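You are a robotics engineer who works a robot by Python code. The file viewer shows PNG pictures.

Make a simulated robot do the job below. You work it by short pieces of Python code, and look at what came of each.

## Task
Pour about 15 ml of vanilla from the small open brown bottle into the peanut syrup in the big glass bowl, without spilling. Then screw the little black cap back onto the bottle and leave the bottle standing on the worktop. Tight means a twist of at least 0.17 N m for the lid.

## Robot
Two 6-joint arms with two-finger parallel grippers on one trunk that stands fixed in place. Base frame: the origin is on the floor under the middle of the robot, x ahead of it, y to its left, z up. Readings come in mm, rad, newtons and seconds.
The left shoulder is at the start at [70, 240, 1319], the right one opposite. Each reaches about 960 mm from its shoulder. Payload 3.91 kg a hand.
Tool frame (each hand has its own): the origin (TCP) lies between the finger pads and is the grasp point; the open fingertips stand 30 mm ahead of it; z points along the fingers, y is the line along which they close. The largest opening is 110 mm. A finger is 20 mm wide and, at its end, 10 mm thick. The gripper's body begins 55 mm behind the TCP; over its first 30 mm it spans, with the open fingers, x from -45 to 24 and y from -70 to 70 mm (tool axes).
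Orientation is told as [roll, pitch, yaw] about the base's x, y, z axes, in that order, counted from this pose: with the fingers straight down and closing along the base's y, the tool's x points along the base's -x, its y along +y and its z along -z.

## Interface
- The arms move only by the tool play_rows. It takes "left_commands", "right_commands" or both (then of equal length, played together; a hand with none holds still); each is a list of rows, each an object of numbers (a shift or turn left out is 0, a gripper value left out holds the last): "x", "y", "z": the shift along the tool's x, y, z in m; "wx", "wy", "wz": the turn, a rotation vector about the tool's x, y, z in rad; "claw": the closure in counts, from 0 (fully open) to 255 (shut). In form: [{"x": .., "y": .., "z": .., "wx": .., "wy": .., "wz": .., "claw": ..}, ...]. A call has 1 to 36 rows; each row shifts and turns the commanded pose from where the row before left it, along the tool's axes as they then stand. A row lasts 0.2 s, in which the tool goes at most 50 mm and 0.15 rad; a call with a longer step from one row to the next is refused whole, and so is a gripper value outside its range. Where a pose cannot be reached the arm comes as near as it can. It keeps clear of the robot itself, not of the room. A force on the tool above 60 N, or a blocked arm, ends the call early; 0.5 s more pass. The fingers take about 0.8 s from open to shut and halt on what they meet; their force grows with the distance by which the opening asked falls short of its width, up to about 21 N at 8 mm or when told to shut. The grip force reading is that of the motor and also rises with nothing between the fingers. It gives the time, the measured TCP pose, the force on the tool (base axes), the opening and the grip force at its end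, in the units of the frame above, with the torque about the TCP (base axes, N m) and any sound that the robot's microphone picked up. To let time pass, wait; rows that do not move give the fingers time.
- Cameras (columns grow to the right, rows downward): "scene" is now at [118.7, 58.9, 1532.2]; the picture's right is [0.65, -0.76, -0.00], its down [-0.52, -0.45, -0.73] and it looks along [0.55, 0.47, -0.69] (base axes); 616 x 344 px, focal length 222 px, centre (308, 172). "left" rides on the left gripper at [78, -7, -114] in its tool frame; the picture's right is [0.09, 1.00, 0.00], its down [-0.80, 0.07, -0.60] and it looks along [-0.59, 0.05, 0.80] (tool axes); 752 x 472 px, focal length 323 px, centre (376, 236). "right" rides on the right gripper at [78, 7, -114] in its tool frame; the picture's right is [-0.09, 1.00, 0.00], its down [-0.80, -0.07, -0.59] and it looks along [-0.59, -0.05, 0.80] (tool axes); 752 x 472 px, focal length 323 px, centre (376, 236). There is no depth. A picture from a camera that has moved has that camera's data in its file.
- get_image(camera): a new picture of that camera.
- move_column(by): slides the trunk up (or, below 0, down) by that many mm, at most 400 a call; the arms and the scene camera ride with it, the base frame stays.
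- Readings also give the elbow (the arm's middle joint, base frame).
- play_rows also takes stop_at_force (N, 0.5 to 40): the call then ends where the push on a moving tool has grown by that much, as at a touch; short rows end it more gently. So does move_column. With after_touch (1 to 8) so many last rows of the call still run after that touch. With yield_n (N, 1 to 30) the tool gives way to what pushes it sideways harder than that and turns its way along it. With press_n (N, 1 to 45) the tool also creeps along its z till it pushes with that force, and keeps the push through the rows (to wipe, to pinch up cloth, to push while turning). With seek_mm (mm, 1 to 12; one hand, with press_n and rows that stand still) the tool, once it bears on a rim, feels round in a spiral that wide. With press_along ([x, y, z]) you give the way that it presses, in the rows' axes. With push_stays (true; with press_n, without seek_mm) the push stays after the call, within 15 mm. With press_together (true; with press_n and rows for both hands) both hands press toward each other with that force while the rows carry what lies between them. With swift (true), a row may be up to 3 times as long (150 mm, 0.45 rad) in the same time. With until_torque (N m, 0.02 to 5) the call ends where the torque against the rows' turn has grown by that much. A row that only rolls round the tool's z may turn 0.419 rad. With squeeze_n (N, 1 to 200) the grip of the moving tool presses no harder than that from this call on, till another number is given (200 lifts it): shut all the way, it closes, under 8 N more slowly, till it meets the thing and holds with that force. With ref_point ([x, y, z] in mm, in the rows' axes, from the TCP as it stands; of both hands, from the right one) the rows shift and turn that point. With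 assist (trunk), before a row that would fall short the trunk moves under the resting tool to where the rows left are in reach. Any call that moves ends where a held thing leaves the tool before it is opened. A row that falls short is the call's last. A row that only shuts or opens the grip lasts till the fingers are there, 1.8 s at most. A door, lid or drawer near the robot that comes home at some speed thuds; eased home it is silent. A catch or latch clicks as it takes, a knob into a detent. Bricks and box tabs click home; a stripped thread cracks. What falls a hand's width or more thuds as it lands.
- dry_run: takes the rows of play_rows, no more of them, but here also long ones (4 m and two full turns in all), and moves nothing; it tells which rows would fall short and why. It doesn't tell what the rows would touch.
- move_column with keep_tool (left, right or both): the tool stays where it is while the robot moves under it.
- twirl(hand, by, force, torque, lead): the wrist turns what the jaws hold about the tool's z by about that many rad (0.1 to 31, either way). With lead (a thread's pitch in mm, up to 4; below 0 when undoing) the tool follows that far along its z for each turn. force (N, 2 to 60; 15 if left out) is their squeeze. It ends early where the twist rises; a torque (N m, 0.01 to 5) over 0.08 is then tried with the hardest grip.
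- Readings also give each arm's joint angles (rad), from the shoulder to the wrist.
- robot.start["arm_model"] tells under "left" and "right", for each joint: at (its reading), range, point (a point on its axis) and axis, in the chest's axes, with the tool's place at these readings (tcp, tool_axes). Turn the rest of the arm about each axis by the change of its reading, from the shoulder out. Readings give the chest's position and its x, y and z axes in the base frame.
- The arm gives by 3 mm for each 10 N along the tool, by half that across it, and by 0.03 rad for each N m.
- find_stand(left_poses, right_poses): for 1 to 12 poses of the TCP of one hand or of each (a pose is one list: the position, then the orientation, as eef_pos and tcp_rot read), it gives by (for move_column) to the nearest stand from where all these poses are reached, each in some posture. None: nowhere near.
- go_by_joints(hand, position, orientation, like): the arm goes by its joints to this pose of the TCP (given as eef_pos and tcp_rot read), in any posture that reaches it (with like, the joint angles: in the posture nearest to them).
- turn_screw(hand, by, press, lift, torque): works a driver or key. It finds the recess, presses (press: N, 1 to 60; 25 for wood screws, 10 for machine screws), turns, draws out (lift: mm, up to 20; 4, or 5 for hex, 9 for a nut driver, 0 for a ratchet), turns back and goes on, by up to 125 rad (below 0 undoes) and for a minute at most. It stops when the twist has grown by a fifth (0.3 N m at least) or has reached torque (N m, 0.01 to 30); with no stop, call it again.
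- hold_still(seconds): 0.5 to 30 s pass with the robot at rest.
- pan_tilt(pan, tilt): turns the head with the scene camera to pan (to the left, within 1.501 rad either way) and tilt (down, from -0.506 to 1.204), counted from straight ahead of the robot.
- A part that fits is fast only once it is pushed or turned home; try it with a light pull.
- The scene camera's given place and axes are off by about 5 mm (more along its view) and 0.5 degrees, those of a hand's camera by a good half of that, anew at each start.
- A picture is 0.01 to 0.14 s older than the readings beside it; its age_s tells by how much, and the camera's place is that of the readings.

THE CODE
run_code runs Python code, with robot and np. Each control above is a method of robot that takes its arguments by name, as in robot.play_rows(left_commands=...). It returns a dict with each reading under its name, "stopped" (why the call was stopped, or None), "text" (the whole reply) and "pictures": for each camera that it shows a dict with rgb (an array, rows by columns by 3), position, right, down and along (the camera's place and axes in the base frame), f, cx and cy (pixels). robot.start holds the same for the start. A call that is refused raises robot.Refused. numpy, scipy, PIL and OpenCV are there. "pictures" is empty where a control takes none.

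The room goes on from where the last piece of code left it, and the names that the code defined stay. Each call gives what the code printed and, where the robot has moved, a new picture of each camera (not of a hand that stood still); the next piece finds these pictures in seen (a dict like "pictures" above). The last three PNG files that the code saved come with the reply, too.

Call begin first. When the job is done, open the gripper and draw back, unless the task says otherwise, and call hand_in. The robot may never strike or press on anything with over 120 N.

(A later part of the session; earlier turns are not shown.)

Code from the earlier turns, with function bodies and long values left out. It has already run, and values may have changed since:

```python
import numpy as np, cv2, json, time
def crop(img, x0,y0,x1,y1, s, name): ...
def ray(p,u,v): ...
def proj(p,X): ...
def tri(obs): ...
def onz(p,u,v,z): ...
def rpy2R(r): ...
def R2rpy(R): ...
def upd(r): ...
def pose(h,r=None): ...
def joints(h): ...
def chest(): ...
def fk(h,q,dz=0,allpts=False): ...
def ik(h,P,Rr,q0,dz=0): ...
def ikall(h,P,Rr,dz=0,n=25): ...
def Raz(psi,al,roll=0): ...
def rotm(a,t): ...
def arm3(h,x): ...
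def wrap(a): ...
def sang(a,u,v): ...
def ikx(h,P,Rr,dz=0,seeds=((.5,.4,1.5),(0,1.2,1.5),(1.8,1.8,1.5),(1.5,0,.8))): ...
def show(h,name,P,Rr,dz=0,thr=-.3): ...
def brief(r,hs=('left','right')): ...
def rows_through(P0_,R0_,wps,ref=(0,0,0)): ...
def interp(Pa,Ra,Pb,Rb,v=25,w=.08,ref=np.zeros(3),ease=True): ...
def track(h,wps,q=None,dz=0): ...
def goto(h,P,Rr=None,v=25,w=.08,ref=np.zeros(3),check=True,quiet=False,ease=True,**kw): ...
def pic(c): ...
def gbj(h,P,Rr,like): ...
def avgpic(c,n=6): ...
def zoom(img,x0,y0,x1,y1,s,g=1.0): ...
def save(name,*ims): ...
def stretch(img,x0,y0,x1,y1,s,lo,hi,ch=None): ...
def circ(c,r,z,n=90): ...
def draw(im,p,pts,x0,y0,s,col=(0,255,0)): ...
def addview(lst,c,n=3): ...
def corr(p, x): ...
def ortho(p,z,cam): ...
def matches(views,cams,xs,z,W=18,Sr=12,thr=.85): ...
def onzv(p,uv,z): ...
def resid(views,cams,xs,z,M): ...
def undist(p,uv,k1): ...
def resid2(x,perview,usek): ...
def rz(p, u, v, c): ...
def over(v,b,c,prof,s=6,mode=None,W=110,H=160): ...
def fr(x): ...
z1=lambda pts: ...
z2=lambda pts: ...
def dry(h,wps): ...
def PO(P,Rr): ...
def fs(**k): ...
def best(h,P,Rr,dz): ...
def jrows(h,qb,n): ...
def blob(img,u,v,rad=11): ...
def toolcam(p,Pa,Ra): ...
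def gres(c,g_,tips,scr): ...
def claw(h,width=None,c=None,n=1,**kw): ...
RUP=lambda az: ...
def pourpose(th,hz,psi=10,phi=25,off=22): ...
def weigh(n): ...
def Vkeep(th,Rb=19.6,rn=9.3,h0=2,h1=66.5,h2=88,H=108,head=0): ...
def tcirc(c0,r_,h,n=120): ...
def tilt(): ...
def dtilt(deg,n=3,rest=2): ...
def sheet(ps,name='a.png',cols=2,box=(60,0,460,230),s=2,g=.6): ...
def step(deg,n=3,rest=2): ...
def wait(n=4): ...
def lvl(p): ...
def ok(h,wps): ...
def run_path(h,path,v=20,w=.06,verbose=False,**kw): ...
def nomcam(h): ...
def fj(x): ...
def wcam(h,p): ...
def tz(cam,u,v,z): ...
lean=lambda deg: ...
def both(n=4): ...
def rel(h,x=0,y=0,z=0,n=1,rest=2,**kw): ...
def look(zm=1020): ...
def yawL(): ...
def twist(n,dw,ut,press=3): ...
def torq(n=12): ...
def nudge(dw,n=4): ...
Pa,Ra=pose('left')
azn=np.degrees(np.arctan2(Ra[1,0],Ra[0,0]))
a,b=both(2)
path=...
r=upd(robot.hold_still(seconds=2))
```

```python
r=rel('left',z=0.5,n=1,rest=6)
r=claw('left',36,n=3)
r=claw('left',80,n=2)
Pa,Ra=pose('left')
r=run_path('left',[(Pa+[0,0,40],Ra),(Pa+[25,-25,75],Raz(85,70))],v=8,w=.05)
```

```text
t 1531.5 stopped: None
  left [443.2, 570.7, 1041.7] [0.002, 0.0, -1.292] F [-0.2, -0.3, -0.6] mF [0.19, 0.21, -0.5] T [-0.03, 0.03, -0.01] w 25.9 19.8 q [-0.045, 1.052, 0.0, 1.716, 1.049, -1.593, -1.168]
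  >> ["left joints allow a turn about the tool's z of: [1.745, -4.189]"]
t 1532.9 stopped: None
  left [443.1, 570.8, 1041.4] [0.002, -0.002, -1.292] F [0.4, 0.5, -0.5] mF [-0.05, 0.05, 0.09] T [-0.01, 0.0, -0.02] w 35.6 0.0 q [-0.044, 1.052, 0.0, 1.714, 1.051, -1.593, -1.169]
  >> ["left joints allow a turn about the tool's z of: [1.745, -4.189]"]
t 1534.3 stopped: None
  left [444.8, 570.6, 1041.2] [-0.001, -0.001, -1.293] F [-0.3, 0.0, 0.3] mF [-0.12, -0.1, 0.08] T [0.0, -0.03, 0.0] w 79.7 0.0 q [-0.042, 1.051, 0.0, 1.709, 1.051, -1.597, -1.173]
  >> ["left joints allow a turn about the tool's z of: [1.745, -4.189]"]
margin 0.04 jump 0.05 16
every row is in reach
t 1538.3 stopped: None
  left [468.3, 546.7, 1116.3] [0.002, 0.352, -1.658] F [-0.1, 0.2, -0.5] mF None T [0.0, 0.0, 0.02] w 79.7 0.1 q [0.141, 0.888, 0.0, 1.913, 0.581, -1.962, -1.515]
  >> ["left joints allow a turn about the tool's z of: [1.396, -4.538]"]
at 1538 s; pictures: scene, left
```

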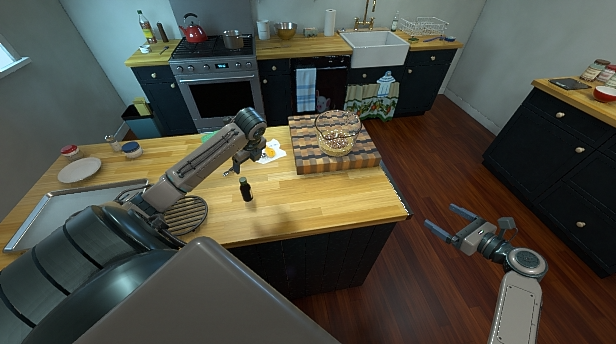

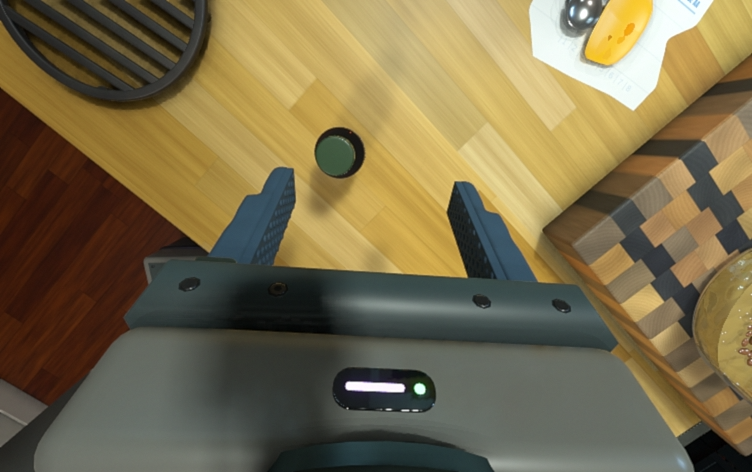

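```python
r=claw('left',c=0,n=0)
r=goto('left',[560,480,1200],Raz(45,35),quiet=True)
r=goto('left',[740,400,1240],Raz(25,35),quiet=True)
E1=avgpic('left',4)
r=goto('left',[520,470,1210],Raz(42,25),quiet=True)
r=goto('left',[385,465,1150],Raz(50,20))
upd(robot.hold_still(seconds=2))
E2=avgpic('left',4); E3=avgpic('right',3)
save('a.png',zoom(E1['rgb'],100,0,600,290,3,.8))
save('b.png',zoom(E2['rgb'],230,60,560,290,4,.7))
```

```text
t 1539.0 stopped: None
  left [468.8, 547.1, 1116.6] [-0.001, 0.346, -1.658] F [-0.9, -1.3, 0.0] mF [-0.14, -0.11, 0.08] T [-0.03, -0.03, -0.01] w 109.5 0.2 q [0.143, 0.888, 0.0, 1.909, 0.585, -1.962, -1.515]
  >> ["left joints allow a turn about the tool's z of: [1.396, -4.538]"]
t 1550.7 stopped: None
  left [385.3, 465.6, 1149.5] [0.005, 1.222, -2.266] F [-0.1, 0.2, 0.0] mF None T [0.03, -0.01, 0.0] w 109.5 0.1 q [-0.417, 0.616, 0.0, 2.424, -0.586, -1.471, -1.927]
  >> ["left joints allow a turn about the tool's z of: [1.047, -4.887]"]
at 1553 s; pictures: scene, left, a.png, b.png
```

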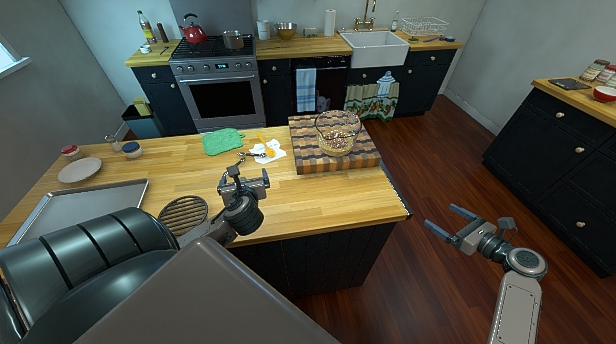

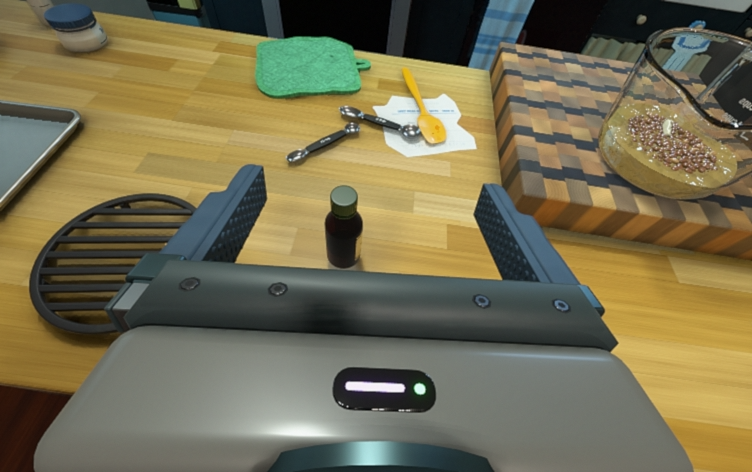

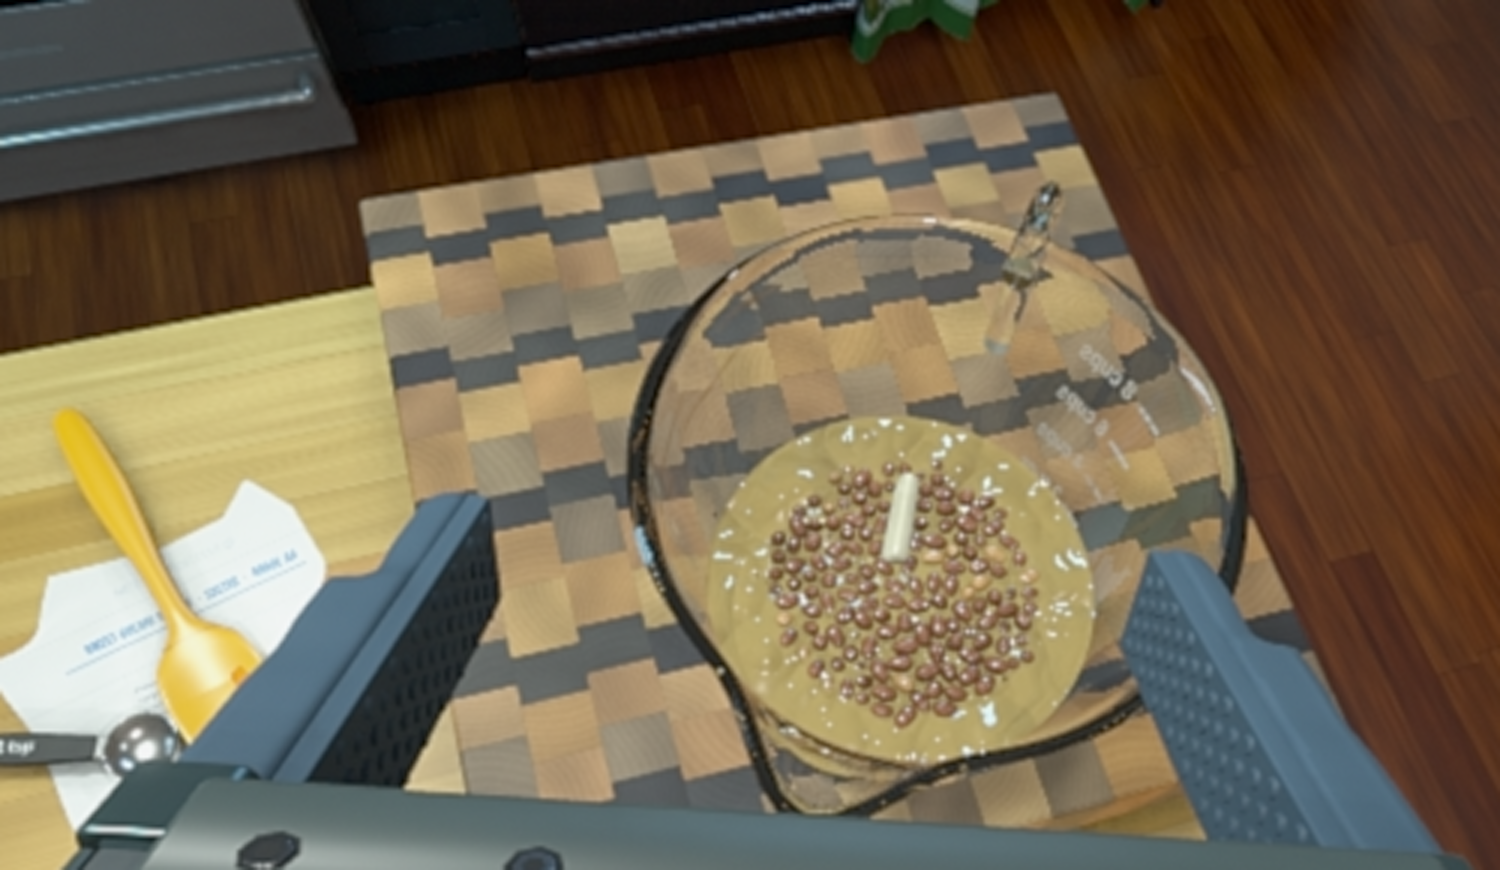

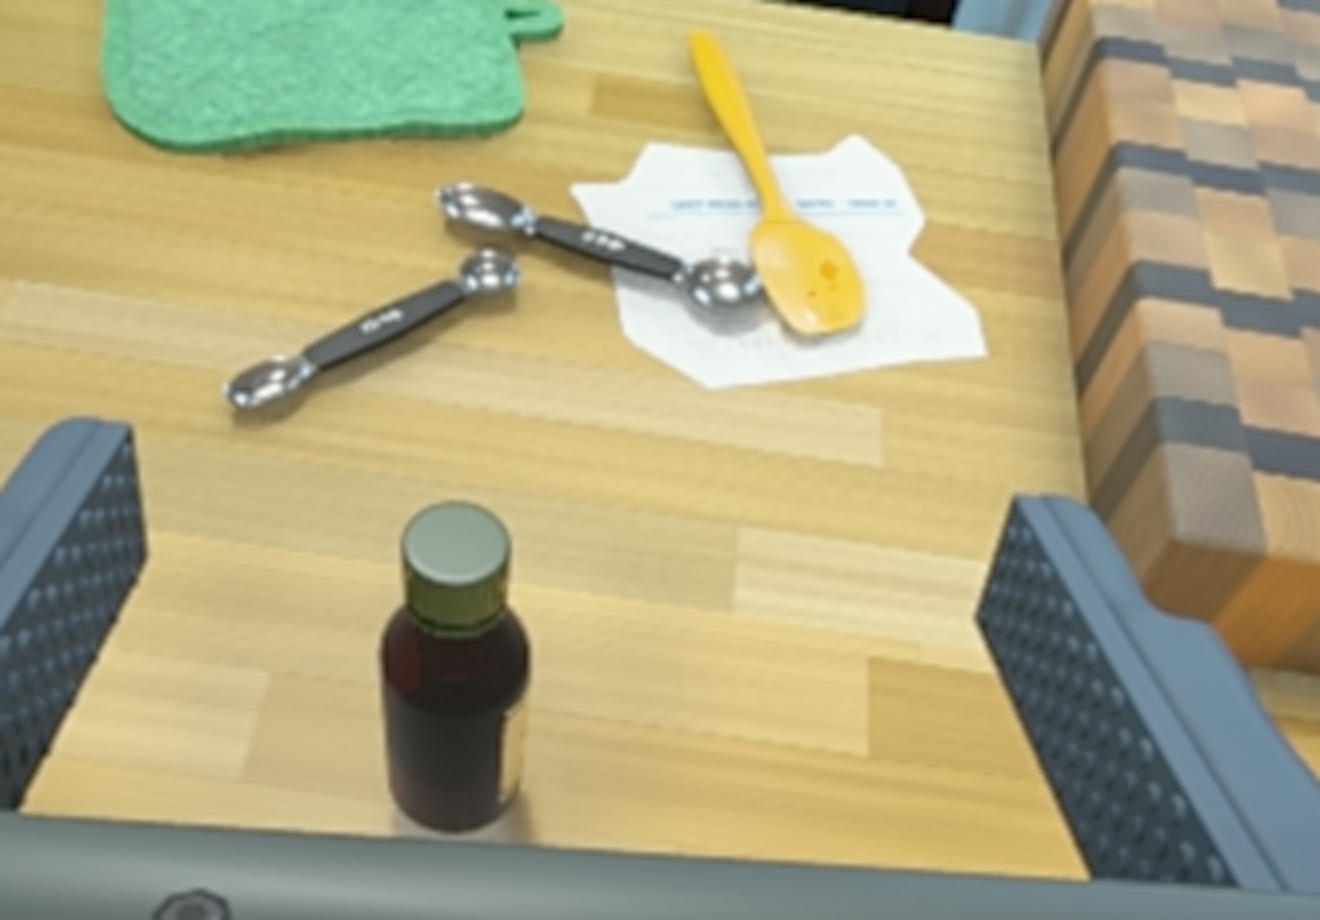

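Request:
hand_in()

```text
Handed in.
```

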